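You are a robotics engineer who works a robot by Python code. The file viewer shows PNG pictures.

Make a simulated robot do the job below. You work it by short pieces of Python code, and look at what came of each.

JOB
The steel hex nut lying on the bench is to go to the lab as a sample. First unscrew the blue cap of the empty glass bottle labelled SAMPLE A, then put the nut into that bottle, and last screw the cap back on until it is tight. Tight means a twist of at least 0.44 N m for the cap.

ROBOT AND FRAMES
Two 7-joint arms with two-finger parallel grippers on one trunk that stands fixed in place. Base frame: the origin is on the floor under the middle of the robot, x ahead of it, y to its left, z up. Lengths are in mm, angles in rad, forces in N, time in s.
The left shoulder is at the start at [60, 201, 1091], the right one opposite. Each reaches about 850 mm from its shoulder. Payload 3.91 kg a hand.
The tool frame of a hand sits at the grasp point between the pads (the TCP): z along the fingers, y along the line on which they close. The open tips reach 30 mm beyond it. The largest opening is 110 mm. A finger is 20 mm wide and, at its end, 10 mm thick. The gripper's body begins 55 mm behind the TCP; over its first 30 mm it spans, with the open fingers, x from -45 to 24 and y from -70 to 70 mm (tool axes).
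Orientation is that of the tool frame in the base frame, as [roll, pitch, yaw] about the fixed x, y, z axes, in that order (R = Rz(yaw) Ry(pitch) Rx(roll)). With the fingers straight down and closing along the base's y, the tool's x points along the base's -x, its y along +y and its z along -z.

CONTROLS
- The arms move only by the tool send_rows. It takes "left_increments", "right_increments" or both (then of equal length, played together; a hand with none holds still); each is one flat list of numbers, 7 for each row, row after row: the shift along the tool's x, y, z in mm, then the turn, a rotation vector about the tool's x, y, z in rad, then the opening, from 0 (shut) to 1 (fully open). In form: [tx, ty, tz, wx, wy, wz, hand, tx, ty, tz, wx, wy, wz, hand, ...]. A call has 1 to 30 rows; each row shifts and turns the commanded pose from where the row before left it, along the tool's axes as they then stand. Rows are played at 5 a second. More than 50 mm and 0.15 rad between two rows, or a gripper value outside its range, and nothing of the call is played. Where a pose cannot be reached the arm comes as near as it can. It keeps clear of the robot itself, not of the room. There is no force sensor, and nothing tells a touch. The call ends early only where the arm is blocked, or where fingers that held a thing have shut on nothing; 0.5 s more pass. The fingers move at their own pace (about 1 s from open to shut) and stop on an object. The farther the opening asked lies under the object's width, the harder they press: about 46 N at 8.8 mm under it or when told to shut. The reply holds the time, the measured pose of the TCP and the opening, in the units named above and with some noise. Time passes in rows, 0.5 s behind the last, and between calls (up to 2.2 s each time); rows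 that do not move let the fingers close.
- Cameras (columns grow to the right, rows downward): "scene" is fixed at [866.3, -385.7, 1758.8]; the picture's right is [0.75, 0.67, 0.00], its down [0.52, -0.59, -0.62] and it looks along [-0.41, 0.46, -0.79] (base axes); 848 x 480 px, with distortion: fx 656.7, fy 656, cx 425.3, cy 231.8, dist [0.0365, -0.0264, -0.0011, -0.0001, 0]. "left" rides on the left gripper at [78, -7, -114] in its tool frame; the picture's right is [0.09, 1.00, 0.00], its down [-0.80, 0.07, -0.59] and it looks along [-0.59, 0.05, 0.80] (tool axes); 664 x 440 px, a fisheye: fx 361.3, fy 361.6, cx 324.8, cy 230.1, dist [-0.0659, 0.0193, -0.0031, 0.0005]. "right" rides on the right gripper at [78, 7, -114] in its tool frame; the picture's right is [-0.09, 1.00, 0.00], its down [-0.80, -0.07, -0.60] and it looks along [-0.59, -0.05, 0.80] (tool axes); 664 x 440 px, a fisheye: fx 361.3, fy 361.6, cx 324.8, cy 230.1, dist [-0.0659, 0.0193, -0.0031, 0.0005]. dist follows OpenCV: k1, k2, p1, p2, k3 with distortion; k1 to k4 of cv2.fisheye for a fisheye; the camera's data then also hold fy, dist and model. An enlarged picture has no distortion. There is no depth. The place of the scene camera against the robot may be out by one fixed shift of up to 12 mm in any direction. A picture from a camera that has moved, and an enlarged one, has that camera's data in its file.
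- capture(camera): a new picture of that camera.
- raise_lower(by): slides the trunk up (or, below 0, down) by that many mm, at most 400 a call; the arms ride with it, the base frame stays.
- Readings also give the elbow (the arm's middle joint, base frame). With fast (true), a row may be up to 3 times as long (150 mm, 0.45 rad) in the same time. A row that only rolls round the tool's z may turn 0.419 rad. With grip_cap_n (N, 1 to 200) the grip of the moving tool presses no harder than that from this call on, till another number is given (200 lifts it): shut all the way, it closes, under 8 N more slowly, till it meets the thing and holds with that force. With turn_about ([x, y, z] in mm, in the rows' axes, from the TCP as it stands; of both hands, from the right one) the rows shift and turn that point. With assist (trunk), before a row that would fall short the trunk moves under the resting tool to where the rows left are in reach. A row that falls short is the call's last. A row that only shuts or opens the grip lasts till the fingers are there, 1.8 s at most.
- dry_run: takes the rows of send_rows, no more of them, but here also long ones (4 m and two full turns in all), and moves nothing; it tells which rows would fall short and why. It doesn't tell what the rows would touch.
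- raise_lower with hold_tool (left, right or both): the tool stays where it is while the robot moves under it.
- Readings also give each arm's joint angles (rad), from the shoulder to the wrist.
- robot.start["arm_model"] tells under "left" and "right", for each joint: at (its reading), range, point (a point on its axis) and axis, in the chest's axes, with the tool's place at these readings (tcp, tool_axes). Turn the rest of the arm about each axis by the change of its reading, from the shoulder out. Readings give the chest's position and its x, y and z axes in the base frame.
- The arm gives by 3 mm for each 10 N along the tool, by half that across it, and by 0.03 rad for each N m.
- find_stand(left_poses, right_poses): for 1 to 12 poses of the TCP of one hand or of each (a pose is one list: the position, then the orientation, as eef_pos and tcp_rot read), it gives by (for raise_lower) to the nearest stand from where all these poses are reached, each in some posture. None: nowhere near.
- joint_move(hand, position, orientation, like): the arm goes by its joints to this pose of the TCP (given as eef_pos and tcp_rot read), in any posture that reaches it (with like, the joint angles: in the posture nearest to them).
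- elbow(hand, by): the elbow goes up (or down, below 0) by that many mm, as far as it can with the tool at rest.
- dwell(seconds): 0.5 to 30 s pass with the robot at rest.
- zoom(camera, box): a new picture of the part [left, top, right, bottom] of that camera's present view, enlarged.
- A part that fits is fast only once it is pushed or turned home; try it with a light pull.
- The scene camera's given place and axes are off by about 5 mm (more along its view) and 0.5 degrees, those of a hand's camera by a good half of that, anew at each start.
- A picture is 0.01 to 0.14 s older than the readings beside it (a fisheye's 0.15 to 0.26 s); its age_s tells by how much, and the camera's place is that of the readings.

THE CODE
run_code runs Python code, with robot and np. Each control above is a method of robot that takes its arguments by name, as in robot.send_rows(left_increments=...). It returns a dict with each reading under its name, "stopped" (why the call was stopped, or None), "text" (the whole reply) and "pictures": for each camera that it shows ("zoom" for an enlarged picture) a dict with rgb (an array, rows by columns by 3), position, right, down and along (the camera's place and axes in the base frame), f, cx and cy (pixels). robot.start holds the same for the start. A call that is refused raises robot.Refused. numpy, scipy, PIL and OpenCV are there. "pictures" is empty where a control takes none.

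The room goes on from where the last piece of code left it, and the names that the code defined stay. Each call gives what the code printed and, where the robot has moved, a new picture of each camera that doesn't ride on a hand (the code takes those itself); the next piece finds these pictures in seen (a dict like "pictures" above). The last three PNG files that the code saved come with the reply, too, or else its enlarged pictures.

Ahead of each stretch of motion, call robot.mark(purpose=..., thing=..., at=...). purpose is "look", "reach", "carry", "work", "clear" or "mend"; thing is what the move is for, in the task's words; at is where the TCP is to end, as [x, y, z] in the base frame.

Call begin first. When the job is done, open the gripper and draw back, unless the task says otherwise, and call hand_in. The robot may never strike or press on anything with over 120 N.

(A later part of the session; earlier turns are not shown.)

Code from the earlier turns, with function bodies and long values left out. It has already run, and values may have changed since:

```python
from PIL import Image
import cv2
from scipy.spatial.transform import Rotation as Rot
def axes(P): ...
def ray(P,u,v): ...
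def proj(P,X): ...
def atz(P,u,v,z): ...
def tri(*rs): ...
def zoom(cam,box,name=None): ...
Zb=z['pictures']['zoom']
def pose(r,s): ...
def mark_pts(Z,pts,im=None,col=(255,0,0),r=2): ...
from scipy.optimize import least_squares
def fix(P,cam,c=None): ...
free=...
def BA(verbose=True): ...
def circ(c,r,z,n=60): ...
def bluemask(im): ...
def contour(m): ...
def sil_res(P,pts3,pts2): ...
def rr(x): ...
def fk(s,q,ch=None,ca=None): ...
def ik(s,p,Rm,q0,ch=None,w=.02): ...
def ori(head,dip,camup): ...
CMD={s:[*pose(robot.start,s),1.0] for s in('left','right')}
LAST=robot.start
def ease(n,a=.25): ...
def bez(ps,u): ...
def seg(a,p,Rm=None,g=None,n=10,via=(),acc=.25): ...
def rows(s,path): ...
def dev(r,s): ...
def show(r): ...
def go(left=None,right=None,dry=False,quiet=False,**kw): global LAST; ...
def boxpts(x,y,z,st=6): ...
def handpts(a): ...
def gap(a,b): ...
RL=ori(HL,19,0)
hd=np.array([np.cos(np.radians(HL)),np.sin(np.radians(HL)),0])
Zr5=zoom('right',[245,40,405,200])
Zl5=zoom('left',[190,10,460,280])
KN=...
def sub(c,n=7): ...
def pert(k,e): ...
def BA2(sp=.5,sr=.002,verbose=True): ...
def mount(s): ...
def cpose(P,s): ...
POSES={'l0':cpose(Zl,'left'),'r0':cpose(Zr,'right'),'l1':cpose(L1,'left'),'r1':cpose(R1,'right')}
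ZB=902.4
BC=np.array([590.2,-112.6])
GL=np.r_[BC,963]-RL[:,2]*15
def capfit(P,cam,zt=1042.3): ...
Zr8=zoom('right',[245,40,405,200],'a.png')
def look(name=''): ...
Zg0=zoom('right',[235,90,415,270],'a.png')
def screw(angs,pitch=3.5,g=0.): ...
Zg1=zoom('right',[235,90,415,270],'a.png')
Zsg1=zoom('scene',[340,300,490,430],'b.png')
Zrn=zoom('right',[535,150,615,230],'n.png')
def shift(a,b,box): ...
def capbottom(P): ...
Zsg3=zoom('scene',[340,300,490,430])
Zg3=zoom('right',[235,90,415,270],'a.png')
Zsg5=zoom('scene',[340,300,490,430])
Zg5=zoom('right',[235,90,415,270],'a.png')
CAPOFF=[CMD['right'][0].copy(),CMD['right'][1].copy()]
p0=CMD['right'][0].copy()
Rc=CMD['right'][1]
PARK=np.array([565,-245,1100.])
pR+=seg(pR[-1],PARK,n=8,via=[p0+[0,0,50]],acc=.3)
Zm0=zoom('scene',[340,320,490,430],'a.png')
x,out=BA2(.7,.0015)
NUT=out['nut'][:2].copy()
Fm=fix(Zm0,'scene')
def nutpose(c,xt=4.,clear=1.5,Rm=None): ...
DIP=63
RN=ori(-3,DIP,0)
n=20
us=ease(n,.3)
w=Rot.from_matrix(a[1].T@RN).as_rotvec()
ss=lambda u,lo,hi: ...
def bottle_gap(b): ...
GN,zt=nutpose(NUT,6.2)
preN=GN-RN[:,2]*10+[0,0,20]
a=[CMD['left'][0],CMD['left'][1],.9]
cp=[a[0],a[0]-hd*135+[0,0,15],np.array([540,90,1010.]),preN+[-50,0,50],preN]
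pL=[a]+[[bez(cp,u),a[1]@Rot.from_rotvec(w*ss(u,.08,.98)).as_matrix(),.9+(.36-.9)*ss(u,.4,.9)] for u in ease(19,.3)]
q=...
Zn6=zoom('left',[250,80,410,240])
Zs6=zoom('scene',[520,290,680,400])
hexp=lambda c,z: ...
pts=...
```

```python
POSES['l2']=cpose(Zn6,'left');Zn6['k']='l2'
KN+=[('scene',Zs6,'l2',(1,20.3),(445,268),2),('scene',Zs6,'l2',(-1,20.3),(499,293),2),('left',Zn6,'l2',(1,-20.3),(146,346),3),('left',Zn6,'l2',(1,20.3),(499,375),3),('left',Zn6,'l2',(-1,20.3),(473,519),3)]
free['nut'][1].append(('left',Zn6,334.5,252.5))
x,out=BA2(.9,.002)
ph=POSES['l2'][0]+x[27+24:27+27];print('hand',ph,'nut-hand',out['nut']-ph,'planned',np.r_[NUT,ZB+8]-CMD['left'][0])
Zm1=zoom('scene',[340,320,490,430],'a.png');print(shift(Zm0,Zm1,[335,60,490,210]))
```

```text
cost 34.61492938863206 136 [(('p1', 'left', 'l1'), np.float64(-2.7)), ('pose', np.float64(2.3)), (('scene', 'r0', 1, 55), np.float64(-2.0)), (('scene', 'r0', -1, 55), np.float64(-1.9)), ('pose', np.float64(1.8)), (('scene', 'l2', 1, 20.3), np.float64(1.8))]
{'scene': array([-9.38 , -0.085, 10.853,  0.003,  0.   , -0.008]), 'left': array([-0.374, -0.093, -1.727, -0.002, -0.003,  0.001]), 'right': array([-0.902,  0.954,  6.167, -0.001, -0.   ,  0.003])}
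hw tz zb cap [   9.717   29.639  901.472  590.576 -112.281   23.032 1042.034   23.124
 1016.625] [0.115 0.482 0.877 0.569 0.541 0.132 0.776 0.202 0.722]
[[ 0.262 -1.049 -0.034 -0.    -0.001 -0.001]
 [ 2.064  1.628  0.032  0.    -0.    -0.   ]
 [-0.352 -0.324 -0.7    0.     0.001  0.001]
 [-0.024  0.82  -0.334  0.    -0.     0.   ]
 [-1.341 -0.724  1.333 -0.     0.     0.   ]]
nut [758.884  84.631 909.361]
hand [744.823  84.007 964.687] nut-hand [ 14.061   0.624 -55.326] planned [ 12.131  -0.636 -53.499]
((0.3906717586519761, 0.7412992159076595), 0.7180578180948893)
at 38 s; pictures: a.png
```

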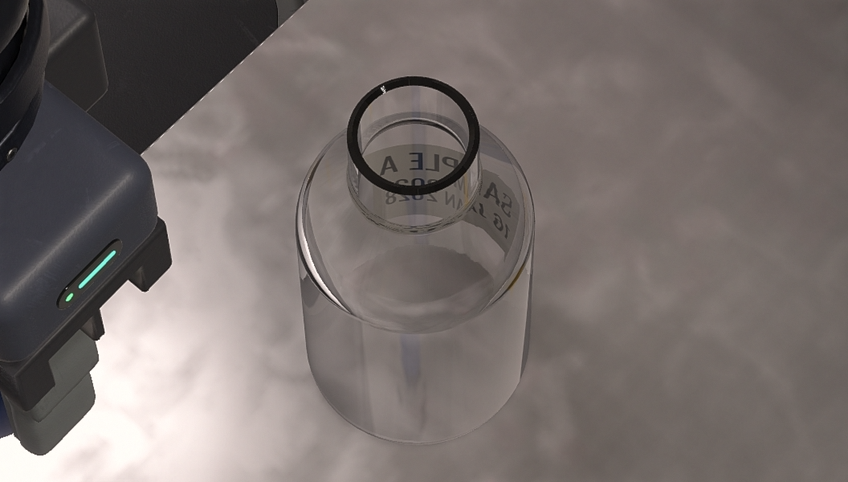

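```python
GN2=GN+[1.8,1.2,-1.6]
pL=seg(CMD['left'],GN2,RN,.27,n=5,acc=.4)+[[GN2,RN,0.]]
r=go(pL,grip_cap_n=22)
Zn7=zoom('left',[260,100,390,230],'a.png');Zs7=zoom('scene',[540,320,660,400],'b.png')
```

```text
t 40.4 stopped None chest [2.9, 0.4, 1088.8]
  left [752.0, 84.4, 932.1] dp [-0.3 -0.7 -1.3] dw [0.002 0.003 0.004] open 18.3 q [-0.082, 1.262, 0.319, 0.721, -0.885, 0.887, 0.464]
  right [564.8, -245.3, 1101.0] dp [-0.2 -0.3  1. ] dw [-0.001  0.001 -0.003] open 45.3 q [0.0, 0.618, 0.12, 1.138, -0.422, 1.433, -1.442]
at 40 s; pictures: scene, a.png, b.png
```

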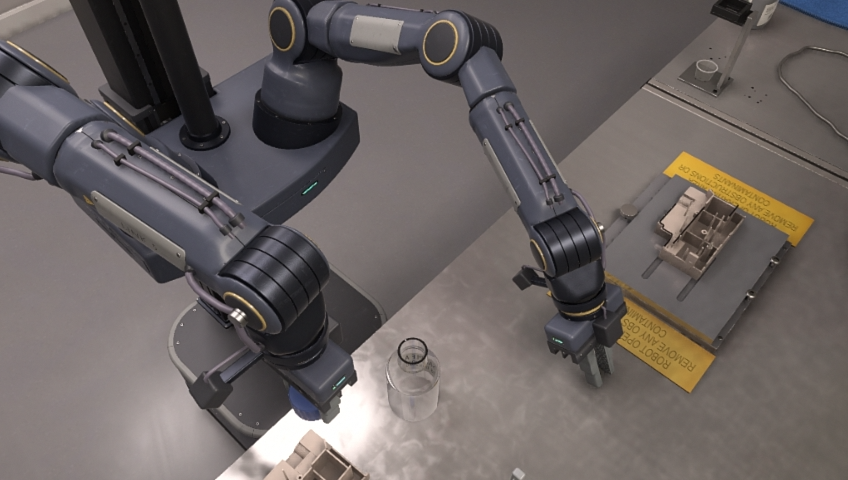

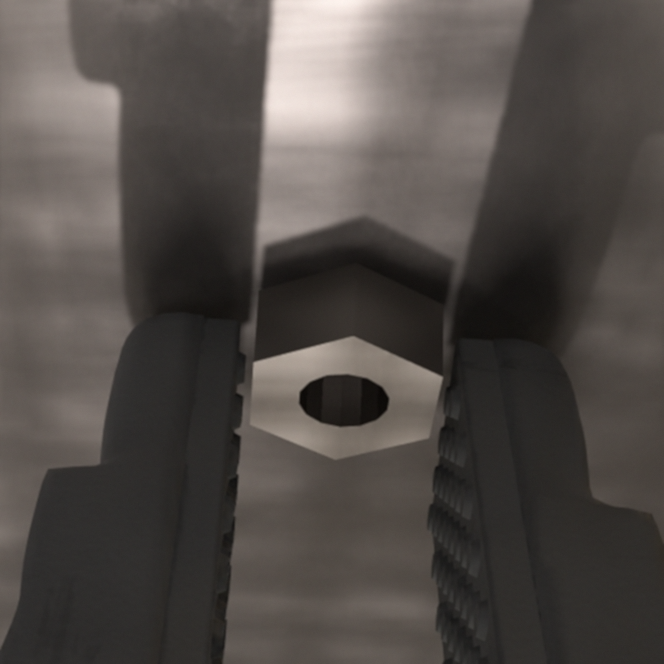

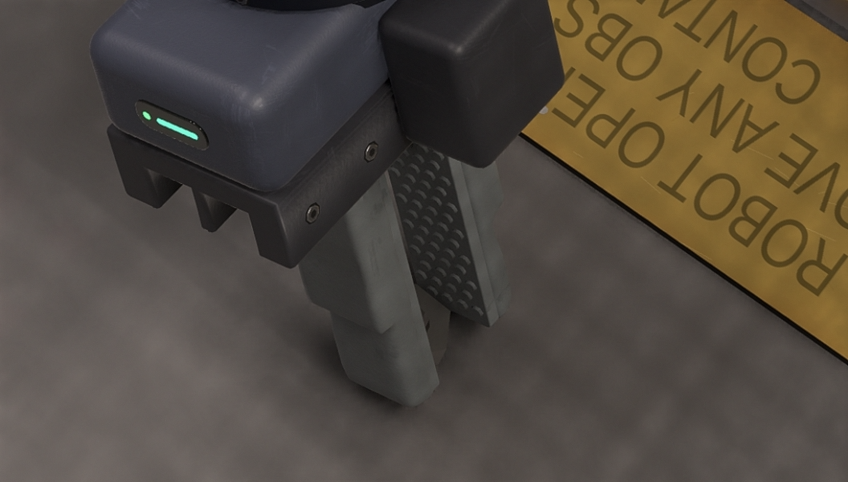

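```python
Zn8=zoom('left',[260,100,390,230],'a.png')
pc,Rc_=cpose(Zn8,'left');F=fix(Zn8,'left')
o,d=ray(F,344,400);o=Rc_.T@(o-pc);d=Rc_.T@d
for t in(150,152,154,156,158):print(t,o+d*t)
NT=np.array([6.2,0,zt]);print('planned top centre',NT+RN.T@[0,0,4])
RIM=1037.5
MOUTH=atz(fix(Zm1,'scene'),412.7,135.2,RIM);print(MOUTH)
RD=ori(-25,55,0)
DROP=MOUTH+[0,0,9]-RD@NT;preD=DROP+[0,0,12]
pL=seg(CMD['left'],preD,RD,n=16,via=[GN2+[-10,0,150],preD+[50,60,25]],acc=.35)
for b in pL:print(b[0].round(),round(bottle_gap(b)),round(gap([b[0],b[1],.16],[*CMD['right'][:2],.42])))
r=go(pL,dry=True)
```

```text
150 [ 9.152 -0.542 17.197]
152 [ 8.22  -0.45  18.964]
154 [ 7.287 -0.358 20.731]
156 [ 6.355 -0.265 22.498]
158 [ 5.423 -0.173 24.265]
planned top centre [ 4.384  0.    25.363]
[ 591.237 -113.322 1037.5  ]
[752.  85. 939.] 133 246
[750.  84. 952.] 135 246
[747.  82. 970.] 134 245
[742.  77. 992.] 132 239
[ 732.   67. 1017.] 124 222
[ 717.   51. 1041.] 110 201
[ 700.   32. 1061.] 97 179
[ 682.   11. 1075.] 87 156
[ 662.  -12. 1085.] 84 130
[ 642.  -36. 1091.] 68 102
[ 622.  -59. 1094.] 42 76
[ 607.  -78. 1093.] 24 58
[ 595.  -91. 1091.] 20 46
[ 587. -101. 1089.] 17 39
[ 583. -106. 1087.] 15 34
[ 581. -108. 1086.] 14 33
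left_increments 16 max step 32.28420906579817 0.03723662778770387
every row is in reach
at 40 s; pictures: scene, a.png
```

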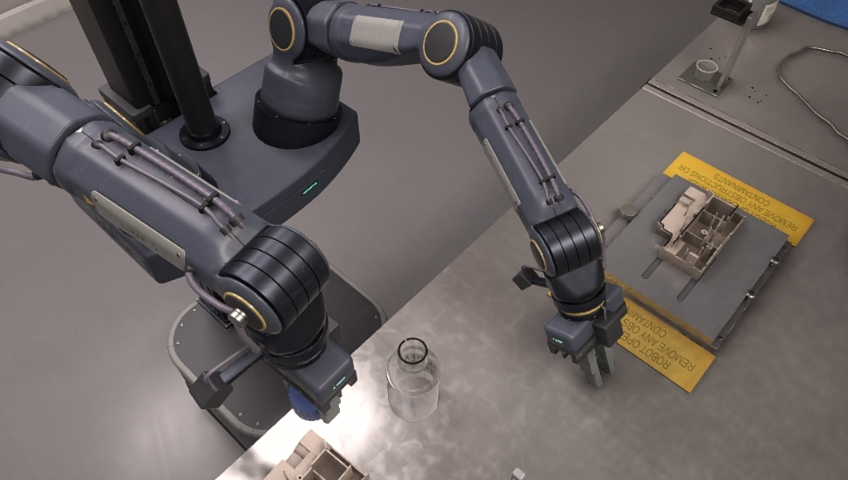

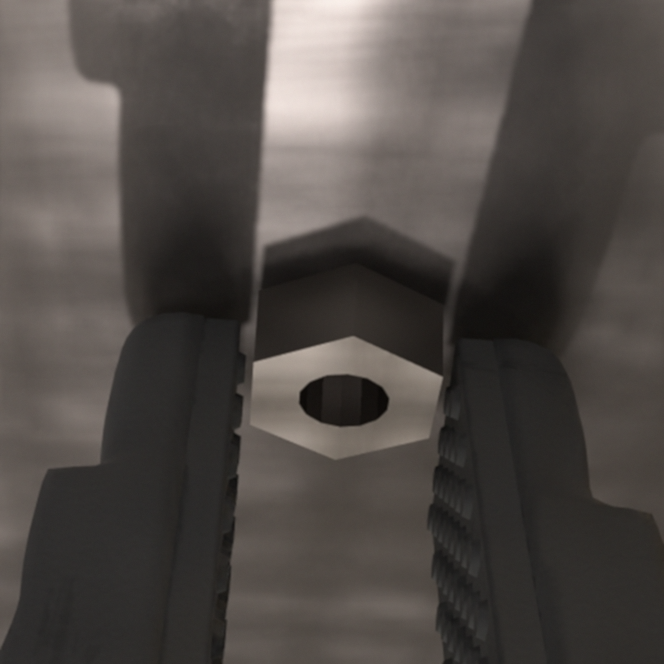

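```python
print(Zn8['f'],Zn8['f']*17/184.5)
Fs7=fix(Zs7,'scene');print(proj(Fs7,[CMD['left'][0]+RN@[-9.7,9.5,29.7]]),'seen 489,327')
r=go([CMD['left']],grip_cap_n=200)
Zn8=zoom('left',[260,100,390,230],'a.png')
```

```text
1726.1 159.04444444444442
[[496.005 333.903]] seen 489,327
t 40.8 stopped None chest [2.9, 0.4, 1088.8]
  left [753.4, 83.4, 932.5] dp [ 1.1 -1.7 -0.9] dw [0.002 0.005 0.001] open 17.9 q [-0.084, 1.265, 0.321, 0.712, -0.883, 0.892, 0.457]
  right [564.8, -245.4, 1101.0] dp [-0.2 -0.4  1. ] dw [-0.001  0.001 -0.003] open 45.3 q [0.0, 0.618, 0.12, 1.138, -0.422, 1.433, -1.442]
at 41 s; pictures: scene, a.png
```

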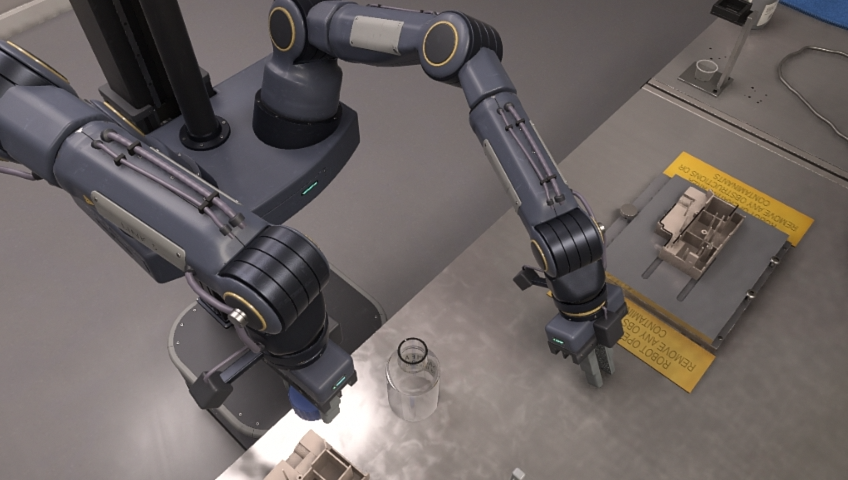

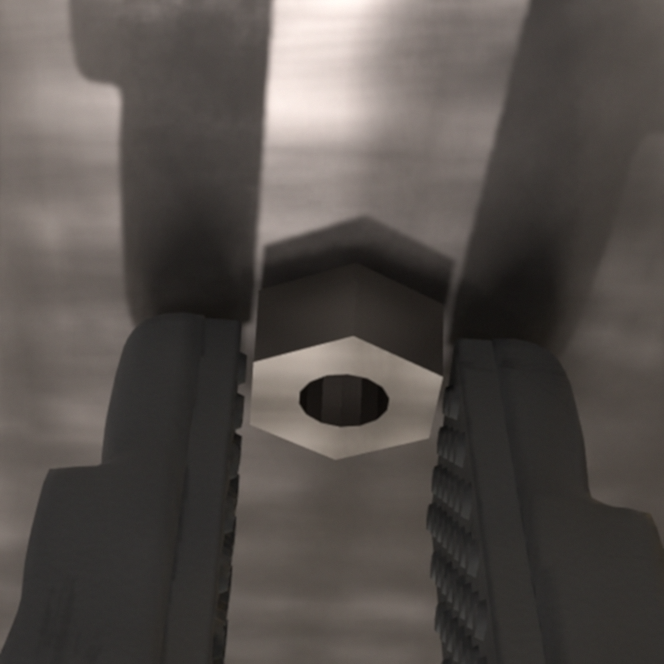

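```python
robot.mark(purpose='carry',thing='steel hex nut (into bottle SAMPLE A)',at=[float(v) for v in DROP])
r=go(pL)
L9,R9=look()
Zn9=zoom('left',[245,70,405,230]);Zs9=zoom('scene',[355,305,475,385])
pts=np.r_[circ(MOUTH,18.3,RIM,36),[CMD['left'][0]+RD@[xx,yy*9.4,29.7] for xx in(-9.7,9.7) for yy in(-1,1)],[CMD['left'][0]+RD@NT]]
Image.fromarray(mark_pts(fix(Zn9,'left'),pts,r=1)).save('a.png');Image.fromarray(mark_pts(fix(Zs9,'scene'),pts,r=1)).save('b.png')
```

```text
t 44.4 stopped None chest [2.4, 0.1, 1089.5]
  left [581.9, -110.1, 1085.9] dp [ 1.1 -1.6  0.1] dw [0.002 0.004 0.002] open 17.9 q [-0.394, 0.855, 0.412, 1.316, -0.988, 0.815, 0.714]
  right [564.8, -245.7, 1100.9] dp [-0.2 -0.7  0.9] dw [-0.001  0.001 -0.003] open 45.3 q [0.0, 0.621, 0.119, 1.138, -0.424, 1.433, -1.443]
cam poses [ 580.4 -107.9 1085.8] [ 563.2 -245.1 1100.7] dw [0.002 0.006 0.003] [-0.002 -0.002 -0.005]
at 44 s; pictures: scene, lr.png, a.png, b.png
```

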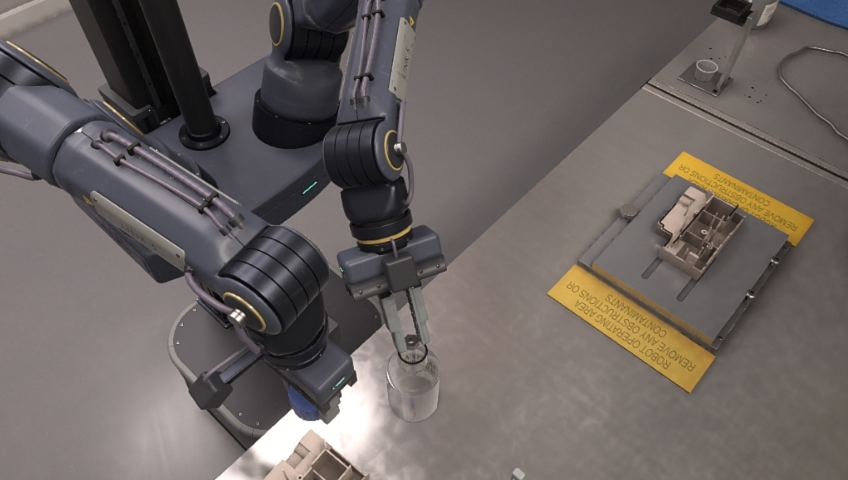

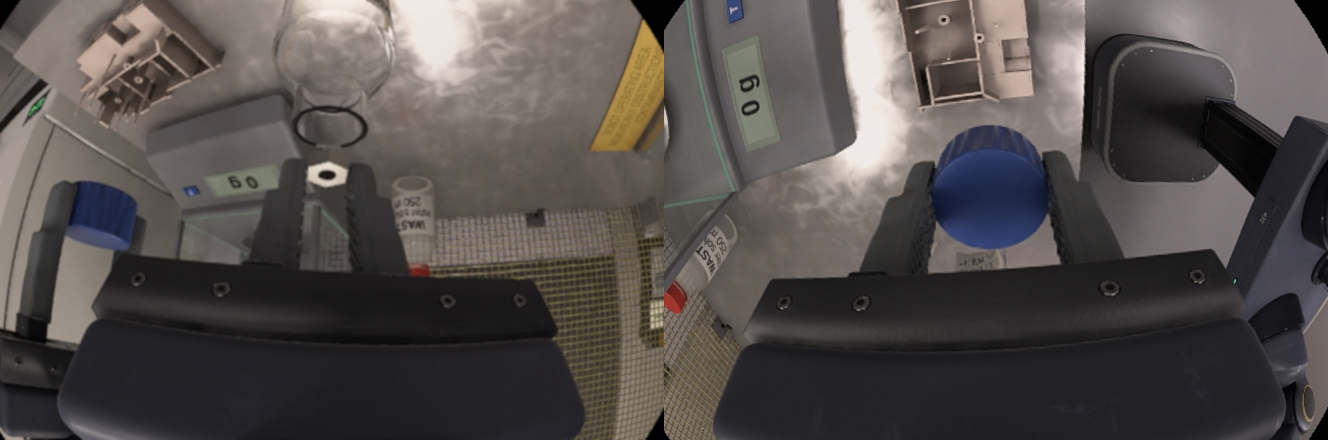

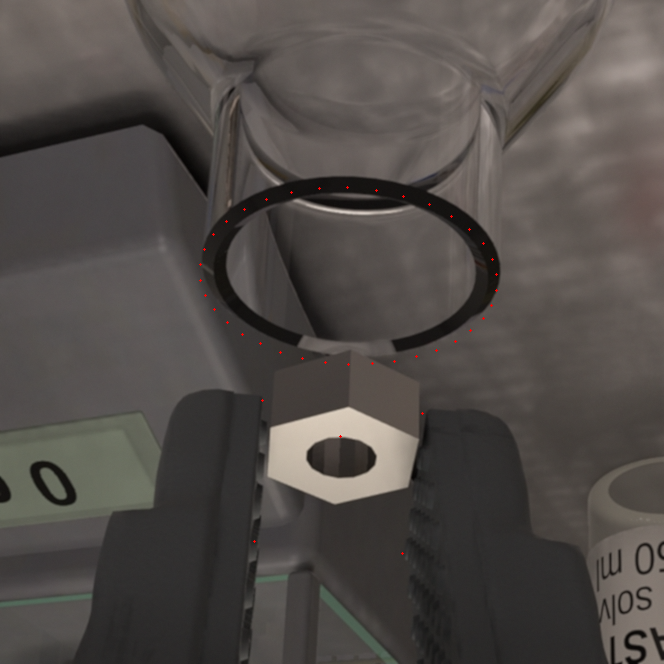

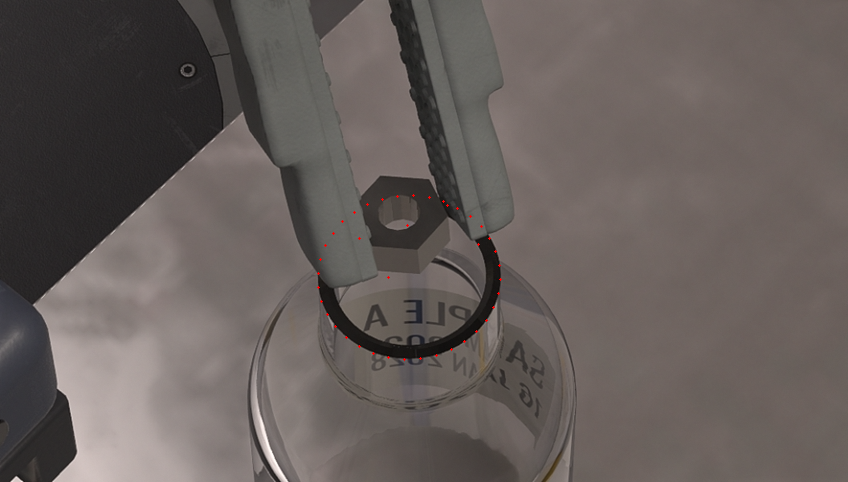

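```python
Fa,Fb_=fix(Zn9,'left'),fix(Zs9,'scene')
nt,e=tri(ray(Fa,341.5,457.5),ray(Fb_,398,211.5));print('nut top',nt,e)
W=np.array([atz(Fa,u,v,RIM) for u,v in[(201,263),(500,270),(350,176),(345,356),(250,198),(450,202)]])
c=least_squares(lambda y:np.linalg.norm(W[:,:2]-y[:2],axis=1)-y[2],[*BC,18]).x;print(c)
uv=proj(Fa,[c[0],c[1],RIM])[0]
mt,e=tri(ray(Fa,*uv),ray(Fb_,*proj(Fb_,MOUTH)[0]));print('mouth',mt,e)
up=RD@RN.T@[0,0,1];nc=nt-4*up;print('nut centre - mouth',nc-mt)
```

```text
nut top [ 589.506 -113.068 1062.032] [0.78, 0.78]
[ 589.596 -112.352   18.24 ]
mouth [ 590.887 -112.909 1036.513] [0.04, 0.04]
nut centre - mouth [-0.876 -0.394 21.558]
at 44 s; pictures: none, as the robot has not moved
```

```python
DROP=CMD['left'][0]+[.8,.4,-15.5]
pL=seg(CMD['left'],DROP,n=4,acc=.5)+[[DROP,RD,.26]]
r=go(pL)
Zn10=zoom('left',[215,0,445,230],'a.png');Zs10=zoom('scene',[340,320,490,430],'b.png')
```

```text
t 45.9 stopped None chest [2.4, 0.1, 1089.5]
  left [582.0, -108.3, 1067.9] dp [ 0.4 -0.2 -2.4] dw [ 0.    -0.005  0.003] open 29.0 q [-0.394, 0.867, 0.386, 1.344, -1.016, 0.766, 0.749]
  right [564.8, -245.7, 1100.9] dp [-0.2 -0.7  0.9] dw [-0.001  0.001 -0.003] open 45.3 q [0.0, 0.62, 0.119, 1.138, -0.424, 1.433, -1.442]
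at 46 s; pictures: scene, a.png, b.png
```

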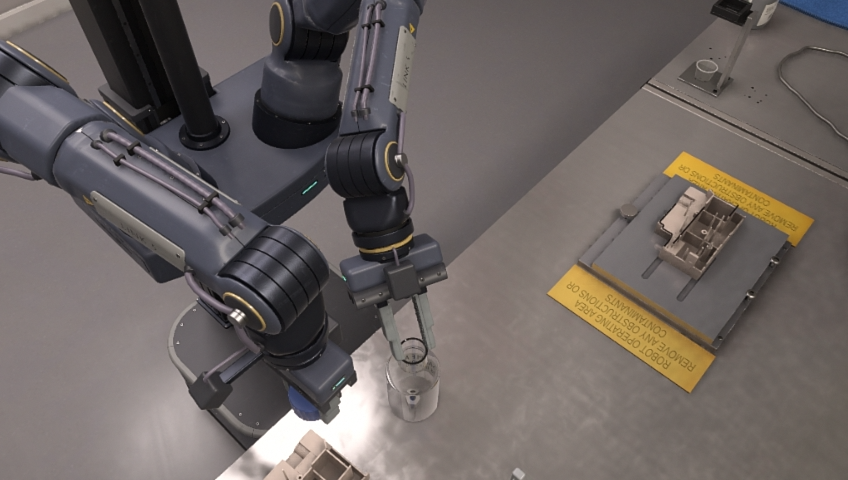

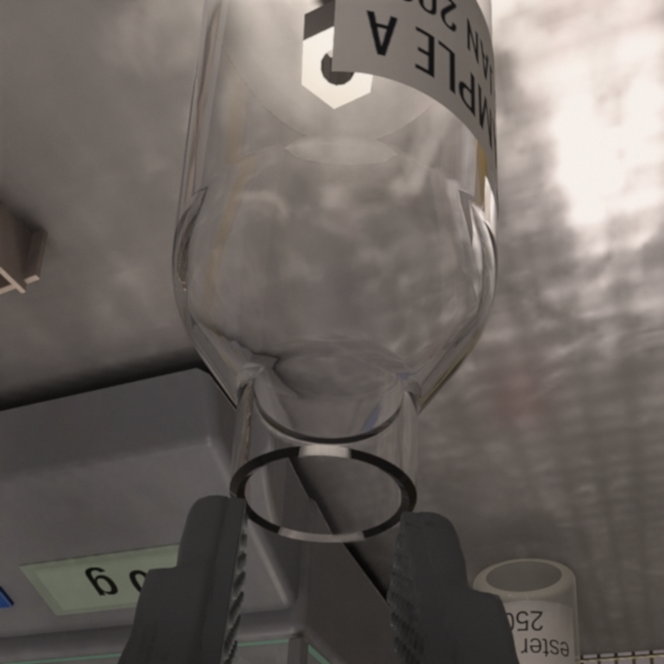

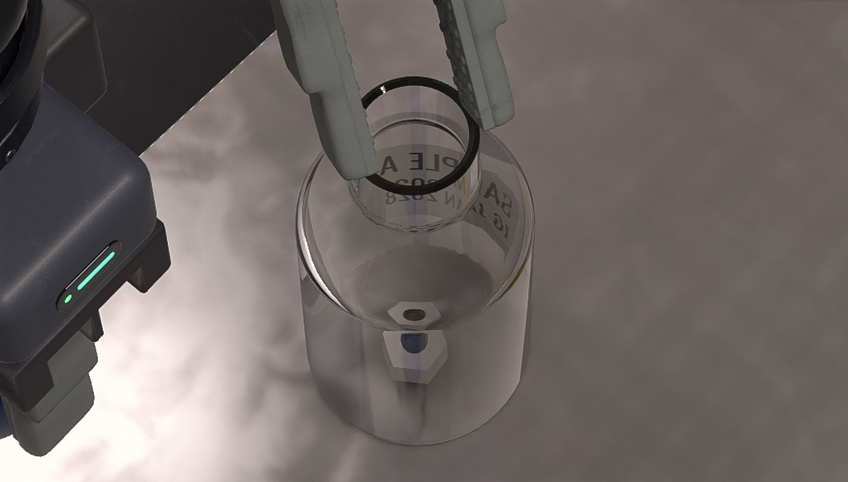

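```python
a=CMD['left'];w=Rot.from_matrix(a[1].T@RL).as_rotvec()
GL2=GL+[0,0,0]
cp=[a[0],a[0]-hd*60+[0,0,12],GL2-hd*95+[0,0,15],GL2]
us=ease(16,.3)
pL=[[bez(cp,u),a[1]@Rot.from_rotvec(w*ss(u,-.05,.85)).as_matrix(),float(np.interp(i,[-1,4,12,15],[.26,.95,.95,.82]))] for i,u in enumerate(us)]
q=np.array(LAST['left_joint angles'])
for i,b in enumerate(pL):
    q,e=ik('left',b[0],b[1],q);late=[b[0],b[1],pL[i-3][2] if i>=3 else .26];h=handpts(b)
    print(b[0].round(),q[4:].round(2),round(e,1),round(bottle_gap(b)),round(bottle_gap(late)),round(gap(b,[*CMD['right'][:2],.42])),round(h[h[:,0]>478][:,2].min()-ZB))
pL.append([GL2,RL,0.])
r=go(pL,dry=True)
```

```text
[ 579. -107. 1071.] [-1.02  0.76  0.75] 0.0 2 0 41 138
[ 575. -105. 1071.] [-1.03  0.74  0.78] 0.0 10 0 45 139
[ 567. -101. 1071.] [-1.06  0.69  0.83] 0.0 18 1 51 139
[ 557.  -97. 1068.] [-1.14  0.62  0.93] 0.0 27 9 62 136
[ 547.  -92. 1062.] [-1.31  0.51  1.14] 0.0 36 17 79 131
[ 538.  -88. 1053.] [-1.65  0.45  1.5 ] 0.1 39 27 85 123
[ 531.  -85. 1042.] [-2.05  0.53  1.84] 0.1 43 37 91 114
[ 527.  -83. 1029.] [-2.34  0.66  2.06] 0.0 45 45 97 103
[ 526.  -82. 1016.] [-2.54  0.78  2.2 ] 0.0 38 38 103 91
[ 528.  -84. 1003.] [-2.68  0.88  2.28] 0.0 32 32 108 80
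[535. -87. 991.] [-2.78  0.94  2.32] 0.0 25 25 112 69
[545. -92. 981.] [-2.82  0.96  2.33] 0.0 20 20 114 59
[556. -97. 974.] [-2.83  0.94  2.33] 0.0 18 18 115 52
[ 567. -102.  970.] [-2.84  0.91  2.32] 0.0 15 17 113 49
[ 574. -105.  969.] [-2.84  0.9   2.32] 0.0 12 17 109 30
[ 577. -107.  968.] [-2.84  0.89  2.32] 0.0 10 17 108 17
left_increments 17 max step 15.484181713626846 0.088823
every row is in reach
at 46 s; pictures: scene
```

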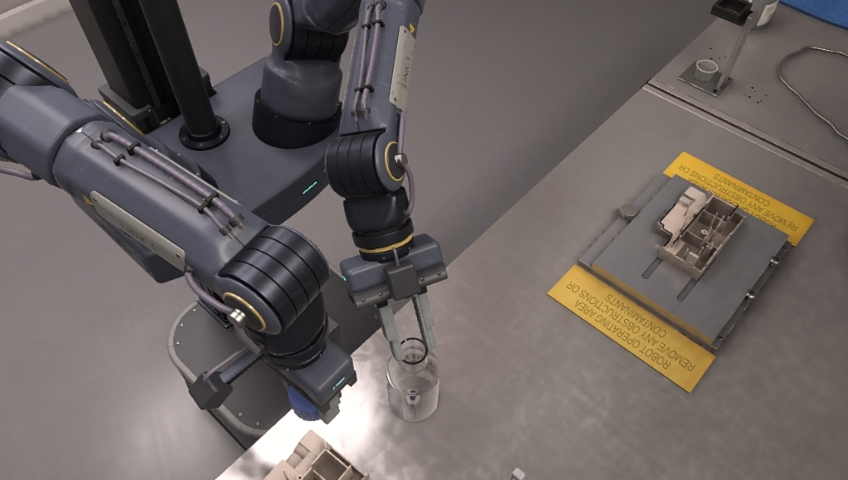

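```python
cp[1]=a[0]-hd*60+[0,0,32]
pL=[[bez(cp,u),a[1]@Rot.from_rotvec(w*ss(u,-.05,.85)).as_matrix(),float(np.interp(i,[-1,4,12,15],[.26,.95,.95,.82]))] for i,u in enumerate(us)]
pL.append([GL2,RL,0.])
robot.mark(purpose='reach',thing='glass bottle SAMPLE A',at=[float(v) for v in GL2])
r=go(pL)
Zm2=zoom('scene',[340,320,490,430],'a.png');sh=shift(Zm0,Zm2,[335,60,490,210]);print('mouth shift px',sh)
if not r['stopped'] and 66<r['left_opening']<70 and np.hypot(*sh[0])<8:
    OVER=CAPOFF[0]+[0,0,20]
    pR=seg(CMD['right'],OVER,n=10,via=[OVER+[0,0,28]],acc=.4)
    robot.mark(purpose='carry',thing='blue cap (onto bottle SAMPLE A)',at=[float(v) for v in CAPOFF[0]-[0,0,5]])
    r=go(right=pR)
    Zg6=zoom('right',[235,60,415,240],'b.png');Zsg6=zoom('scene',[340,300,490,430],'c.png')
```

```text
t 50.6 stopped None chest [2.4, 0.1, 1089.5]
  left [577.5, -108.3, 967.3] dp [ 0.2 -1.7 -0.6] dw [ 0.004 -0.002  0.008] open 67.5 q [-0.328, 1.077, 0.246, 1.77, -2.834, 0.864, 2.449]
  right [564.8, -245.7, 1100.9] dp [-0.2 -0.7  0.9] dw [-0.001  0.001 -0.003] open 45.3 q [0.0, 0.621, 0.119, 1.138, -0.424, 1.433, -1.443]
mouth shift px ((0.10569511113185115, 2.038193160784047), 0.9598705194791158)
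t 53.1 stopped None chest [2.6, 0.4, 1089.5]
  left [577.6, -108.0, 967.3] dp [ 0.3 -1.4 -0.6] dw [ 0.004 -0.002  0.008] open 67.5 q [-0.33, 1.077, 0.246, 1.77, -2.834, 0.866, 2.449]
  right [590.8, -112.1, 1078.4] dp [ 0.1  0.1 -0.3] dw [-0.001  0.001 -0.003] open 45.3 q [-0.215, 0.822, 0.134, 1.009, -0.438, 1.438, -1.211]
at 53 s; pictures: scene, a.png, b.png, c.png
```

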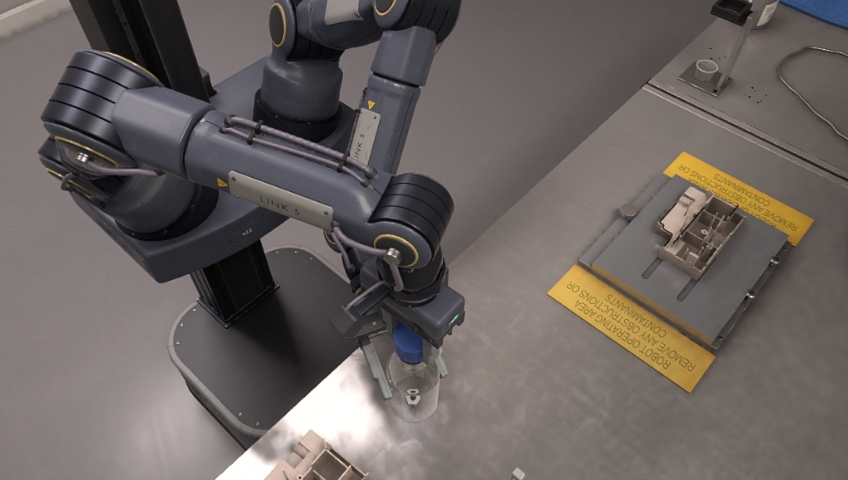

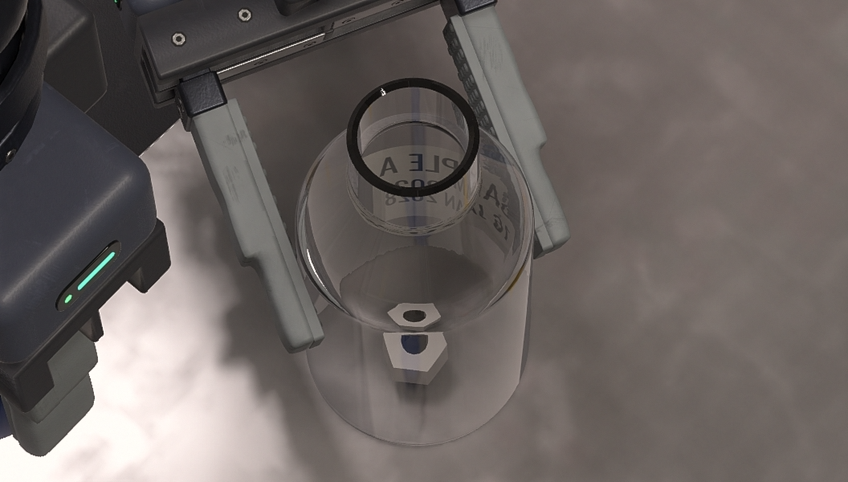

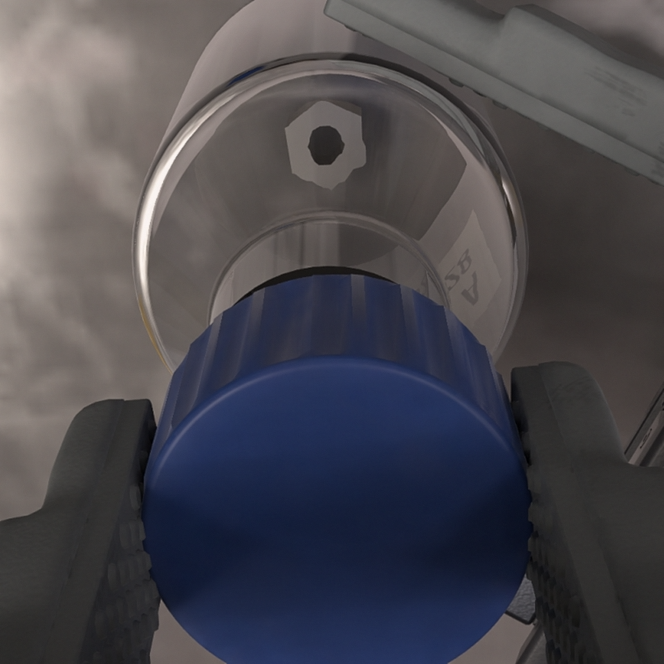

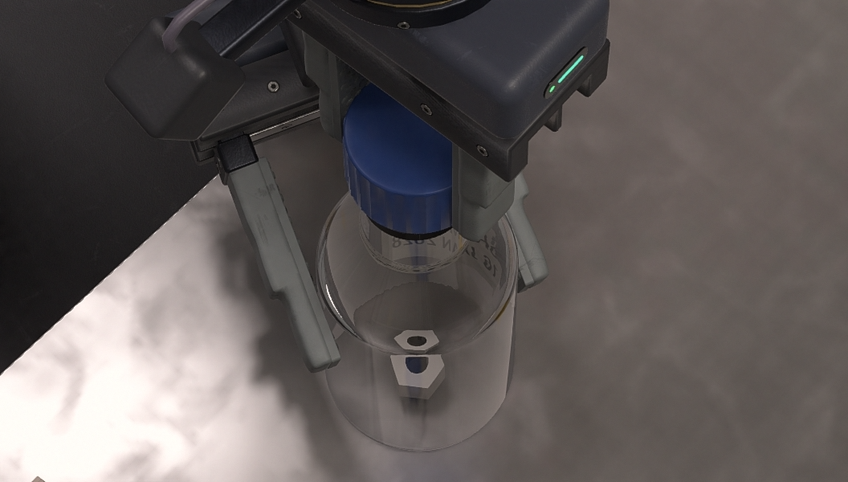

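```python
def toolcam(P,s):
    pc,Rc=cpose(P,s);F=fix(P,s);Q=dict(F);Q['position']=Rc.T@(F['position']-pc)
    for k in('right','down','along'):Q[k]=Rc.T@F[k]
    return Q
def bm2(im):
    f=cv2.GaussianBlur(im,(3,3),0).astype(float);return ((f[...,2]>1.12*f[...,0]+3)&(f[...,2]>1.12*f[...,1]+2)).astype(np.uint8)
def captool(P):
    Q=toolcam(P,'right');m=bm2(P['rgb']);m=cv2.morphologyEx(m,cv2.MORPH_CLOSE,np.ones((9,9),np.uint8));c=contour(m);c=c[c[:,1]<660][::8]
    f=lambda y:sil_res(Q,np.r_[circ(y-100,23.0,y[2]-100,90),circ(y-100,23.2,y[2]-100+25,90)],c)
    s=least_squares(f,[100,100,107.],diff_step=1e-3,loss='cauchy');return s.x-100,np.median(np.abs(s.fun))
for n,P in(('g0',Zg0),('g1',Zg1),('g3',Zg3),('g5',Zg5),('g6',Zg6)):print(n,captool(P))
ct=captool(Zg6)[0];Q=toolcam(Zg6,'right')
zr=CMD['right'][0][2]-1036.6
pts=np.r_[circ(ct,18.3,zr),circ(ct,18.5,zr+21),circ(ct,34.5,zr+48),circ(ct,23.2,ct[2]+25)]
Image.fromarray(mark_pts(Q,pts,r=1)).save('a.png')
cw=CMD['right'][0]+CMD['right'][1]@ct;print('cap top in base',cw,'mouth',atz(fix(Zm2,'scene'),412.4,136.5,1036.6))
F=fix(Zsg6,'scene');Image.fromarray(mark_pts(F,np.r_[circ(cw,23,cw[2]),circ(cw,23.2,cw[2]-25),circ(cw,18.3,1036.6)],r=1)[60:300,300:540]).resize((720,720)).save('b.png')
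```

```text
g0 (array([ 0.659, -0.171,  6.744]), np.float64(0.9065469627921197))
g1 (array([ 0.465, -0.167,  6.945]), np.float64(1.856750283609969))
g3 (array([-0.839, -0.095,  8.32 ]), np.float64(1.1866981448423104))
g5 (array([-0.745, -0.078,  8.244]), np.float64(0.5587377428350879))
g6 (array([-0.547, -0.086,  8.034]), np.float64(1.2823940593083363))
cap top in base [ 590.764 -111.65  1070.714] mouth [ 591.115 -113.326 1036.6  ]
at 53 s; pictures: a.png, b.png
```

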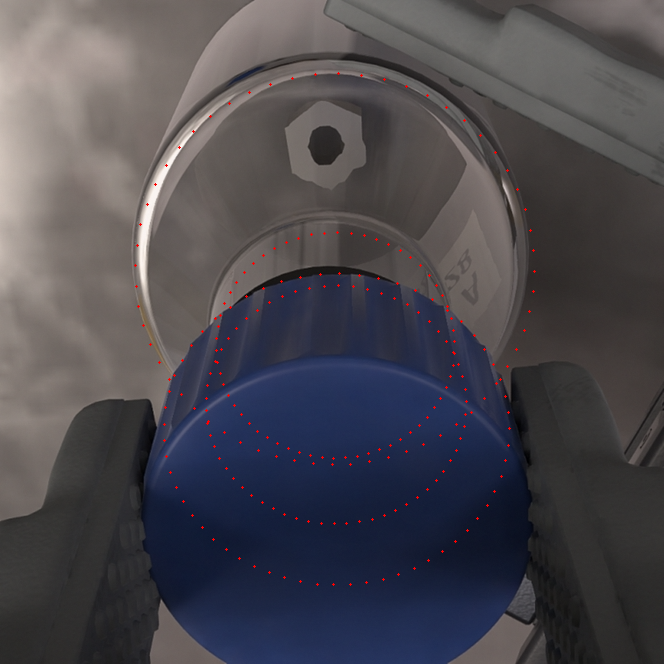

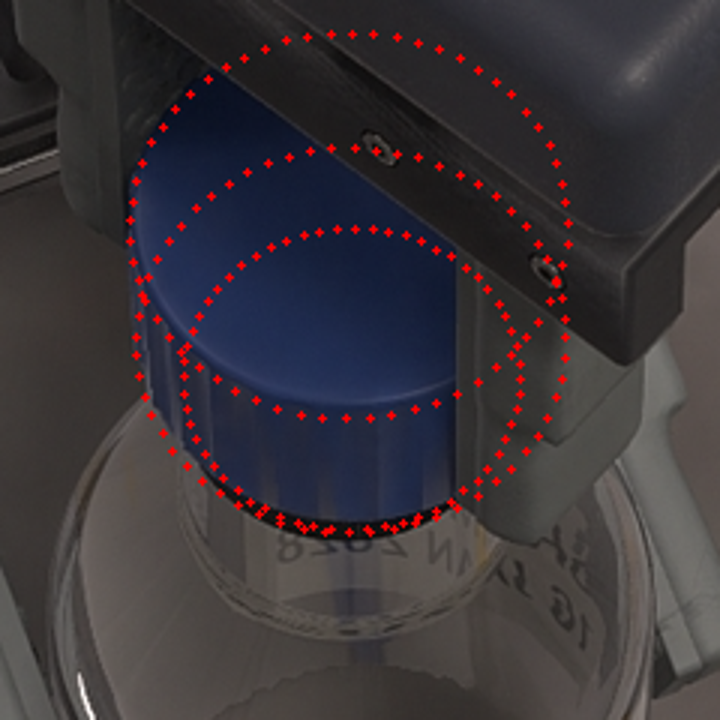

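```python
CT=np.array([-.7,0,0])
def screw2(a,angs,pitch=2.8,ct=CT,g=0.):
    o=[];t=0;c=a[0]+a[1]@ct
    for d in angs:
        t+=d;Rm=a[1]@Rot.from_rotvec([0,0,t]).as_matrix();o.append([c-Rm@ct-[0,0,pitch*t/(2*np.pi)],Rm,g])
    return o
p0=CMD['right'][0];SET=np.array([p0[0]+.6,p0[1]-2.0,1052.5])
pR=seg(CMD['right'],SET,n=6,via=[np.r_[SET[:2],p0[2]-4]],acc=.4)
r=go(right=pR)
Zg7=zoom('right',[235,90,415,270],'a.png');Zsg7=zoom('scene',[340,300,490,430],'b.png')
print(captool(Zg7),capbottom(Zsg7),'closed',capbottom(Zsg1),capbottom(Zsg3))
print([l for l in LAST['text'].split('\n') if 'allow' in l])
```

```text
t 54.6 stopped None chest [-1.1, -0.4, 1091.2]
  left [577.8, -108.1, 967.3] dp [ 0.5 -1.5 -0.6] dw [0.006 0.001 0.009] open 67.5 q [-0.328, 1.082, 0.244, 1.759, -2.833, 0.855, 2.445]
  right [589.7, -113.3, 1068.7] dp [-1.6  0.9 16.2] dw [-0.006 -0.019 -0.003] open 45.3 q [-0.209, 0.826, 0.129, 1.037, -0.449, 1.393, -1.204]
(array([-0.534, -0.053,  8.213]), np.float64(0.6163635879769114)) 248.0 closed 276.0 274.0
["right joints allow a turn about the tool's z of: [4.712, -1.92]"]
at 55 s; pictures: scene, a.png, b.png
```

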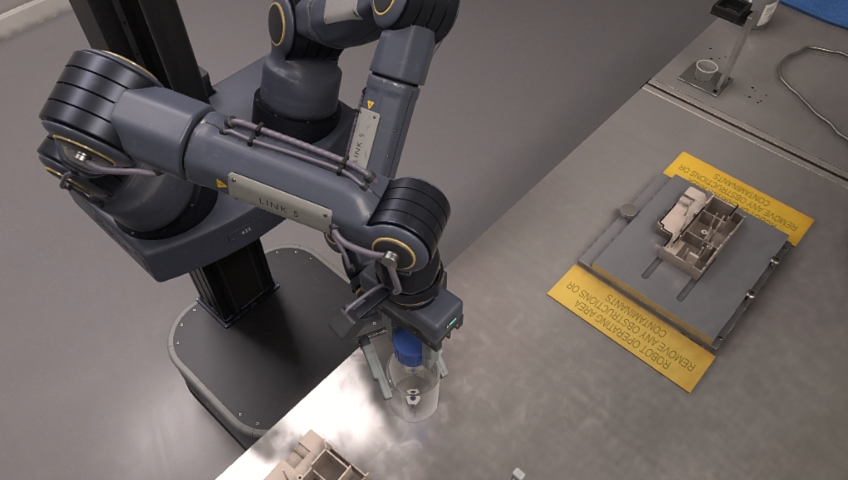

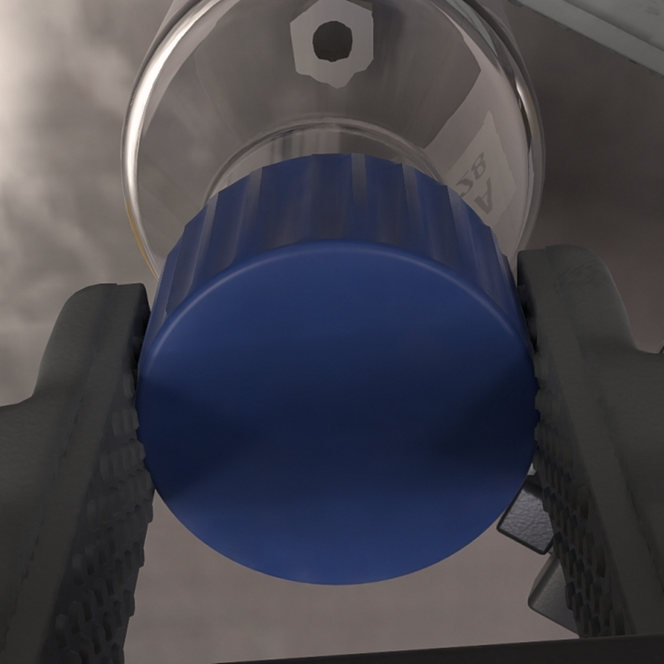

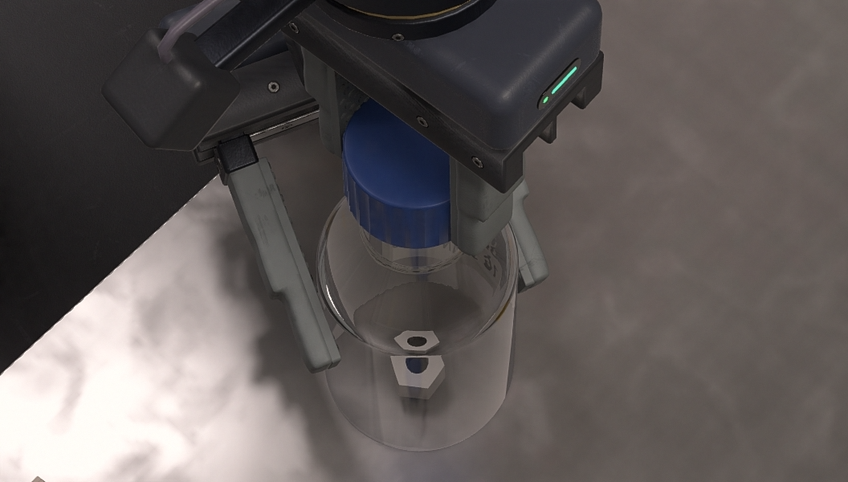

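```python
Zs11=zoom('scene',[372,322,452,382]);Zr11=zoom('right',[265,70,385,190])
F=fix(Zs11,'scene');m=cv2.morphologyEx(bm2(Zs11['rgb']),cv2.MORPH_CLOSE,np.ones((7,7),np.uint8));c=contour(m)
def capb(P,zb,xmax=None):
    F=fix(P,'scene');m=cv2.morphologyEx(bm2(P['rgb']),cv2.MORPH_CLOSE,np.ones((7,7),np.uint8));c=contour(m)
    W=np.array([atz(F,u,v+.5,zb) for u,v in c]);an=np.degrees(np.arctan2(W[:,1]+113,W[:,0]-591))
    k=(an>-125)&(an<-18);W=W[k]
    s=least_squares(lambda y:np.r_[np.linalg.norm(W[:,:2]-y[:2],axis=1)-y[2]],[591,-113,23],loss='cauchy',f_scale=.2)
    s2=least_squares(lambda y:np.r_[np.linalg.norm(W[:,:2]-y[:2],axis=1)-23.1],[591,-113],loss='cauchy',f_scale=.2);return s.x,s2.x
print('cap now',capb(Zs11,1036.6),capb(Zsg7,1036.6))
print('cap at start',capb(Zb,1016.6),'g1',capb(Zsg1,1017.6),'g5',capb(Zsg5,1025.5),'g6',capb(Zsg6,1045.5))
def rimfit(P,zr=1036.6):
    F=fix(P,'scene');g=P['rgb'].astype(float).mean(2);c0=proj(F,[591,-113,zr])[0];vv,uu=np.nonzero(g<45);k=np.hypot(uu-c0[0],vv-c0[1])<P['f']*21/820
    W=np.array([atz(F,u,v,zr) for u,v in zip(uu[k][::3],vv[k][::3])])
    return least_squares(lambda y:np.linalg.norm(W[:,:2]-y[:2],axis=1)-y[2],[591,-113,17],loss='soft_l1').x
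print('rim',rimfit(Zm0),rimfit(Zm1),rimfit(Zm2))
print('bottle shift',shift(Zsg6,Zsg7,[310,275,530,400]),shift(Zsg6,Zsg7,[230,290,350,390]))
Image.fromarray(mark_pts(F,circ(rimfit(Zm2),18.3,1036.6),r=1)).save('a.png');Image.fromarray(Zr11['rgb']).save('b.png')
Image.fromarray(Zl5['rgb'][490:640,220:420]).resize((800,600),Image.LANCZOS).point(lambda v:min(255,v*2)).save('c.png')
```

```text
cap now (array([ 590.162, -111.481,   23.077]), array([ 590.152, -111.458])) (array([ 590.151, -111.559,   22.882]), array([ 590.065, -111.328]))
cap at start (array([ 590.612, -112.01 ,   23.202]), array([ 590.65, -112.12])) g1 (array([ 590.54 , -112.475,   22.698]), array([ 590.27 , -112.149])) g5 (array([ 589.893, -111.604,   22.967]), array([ 589.848, -111.465])) g6 (array([ 590.415, -110.418,   23.125]), array([ 590.422, -110.446]))
rim [ 590.474 -112.744   16.835] [ 590.705 -112.809   16.822] [ 590.944 -113.208   16.85 ]
bottle shift ((0.5823063199499217, 0.8372494245531286), 0.9438931003146701) ((0.02004148137699957, 0.270011861689035), 0.9863163382212321)
at 55 s; pictures: a.png, b.png, c.png
```

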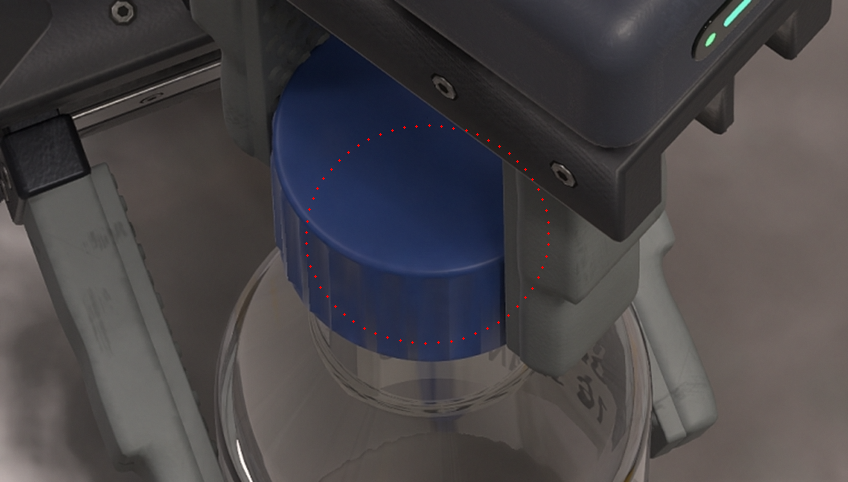

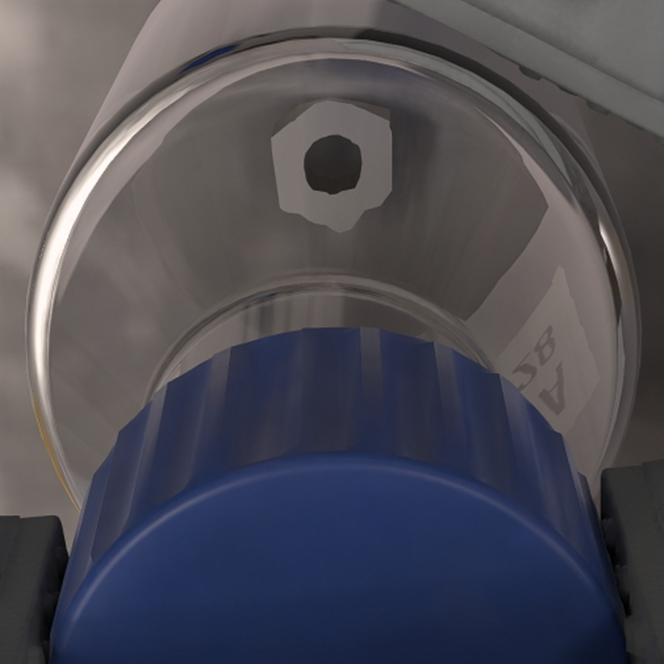

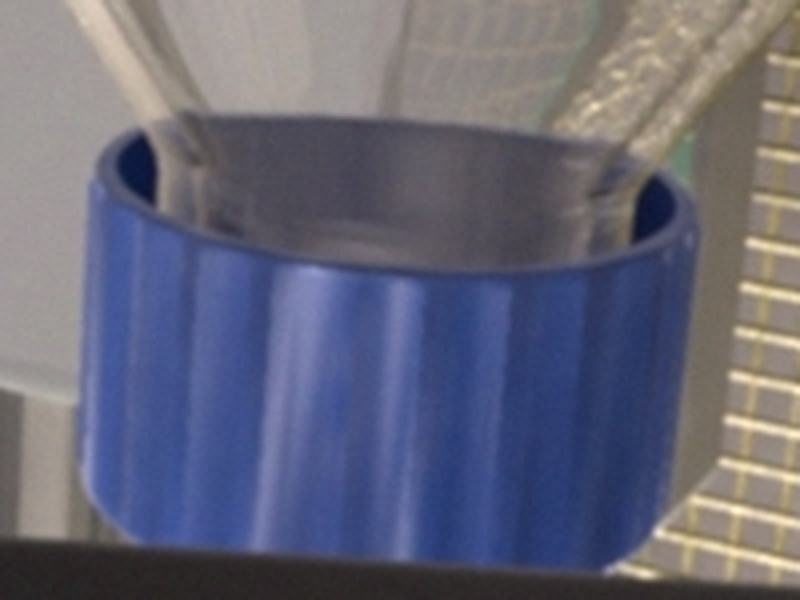

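```python
def ext(F,c,r,z):
    q=proj(F,circ(c,r,z,720));return np.array([q[:,0].min(),q[:,0].max(),q[:,1].min()])
for P,m in((Zr5,[142,533,141]),(Zr8,[139,529,136])):
    F=fix(P,'right');ctl=None
    Q=toolcam(P,'right');mm=cv2.morphologyEx(bm2(P['rgb']),cv2.MORPH_CLOSE,np.ones((9,9),np.uint8));c=contour(mm)[::8]
    s=least_squares(lambda y:sil_res(F,np.r_[circ(y,23.0,y[2],90),circ(y,23.2,y[2]-25,90)],c),[590.5,-112.5,1042.],diff_step=[2e-4,1e-3,1e-4],loss='cauchy');cc_=s.x
    s2=least_squares(lambda y:ext(F,cc_,y[0],y[1])-m,[34.5,988]);print(cc_,s2.x,cc_[2]-s2.x[1],s2.fun)
rs,zs=s2.x
for P,m,Pc in((Zg6,[132,529,52],Zg6),(Zr11,[25,641,27],Zg7)):
    F=fix(P,'right');pc,Rc=cpose(P,'right');cb_=pc+Rc@(captool(Pc)[0]+[0,0,25])
    s3=least_squares(lambda y:ext(F,y,rs,zs)-m,[591,-113]);s4=least_squares(lambda y:ext(F,y,rs,y[2])-m,[591,-113,zs]);print('bottle',s3.x,s3.fun,s4.x,'cap bottom',cb_,'diff',s3.x-cb_[:2],s4.x[:2]-cb_[:2])
print(fk('right',LAST['right_joint angles'],np.array(LAST['chest position']),np.array(LAST['chest axes']).T)[0],LAST['chest axes'])
```

```text
[ 590.827 -112.878 1043.401] [ 34.248 988.349] 55.051657292171285 [-0.417 -0.398  0.016]
[ 591.107 -112.314 1042.672] [ 34.317 986.591] 56.080756188403825 [ 0.674  0.652 -0.019]
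bottle [ 590.4   -114.401] [-0.365  0.366  0.061] [ 590.404 -114.334  986.178] cap bottom [ 589.824 -111.381 1045.341] diff [ 0.577 -3.021] [ 0.58  -2.954]
bottle [ 591.76  -113.758] [-0.81   0.801  0.139] [ 591.775 -113.662  986.029] cap bottom [ 590.392 -111.735 1035.586] diff [ 1.368 -2.023] [ 1.383 -1.927]
[ 588.518 -113.287 1069.876] [[1.0, -0.0001, -0.0001], [0.0001, 1.0, 0.0001], [0.0001, -0.0001, 1.0]]
at 55 s; pictures: none, as the robot has not moved
```

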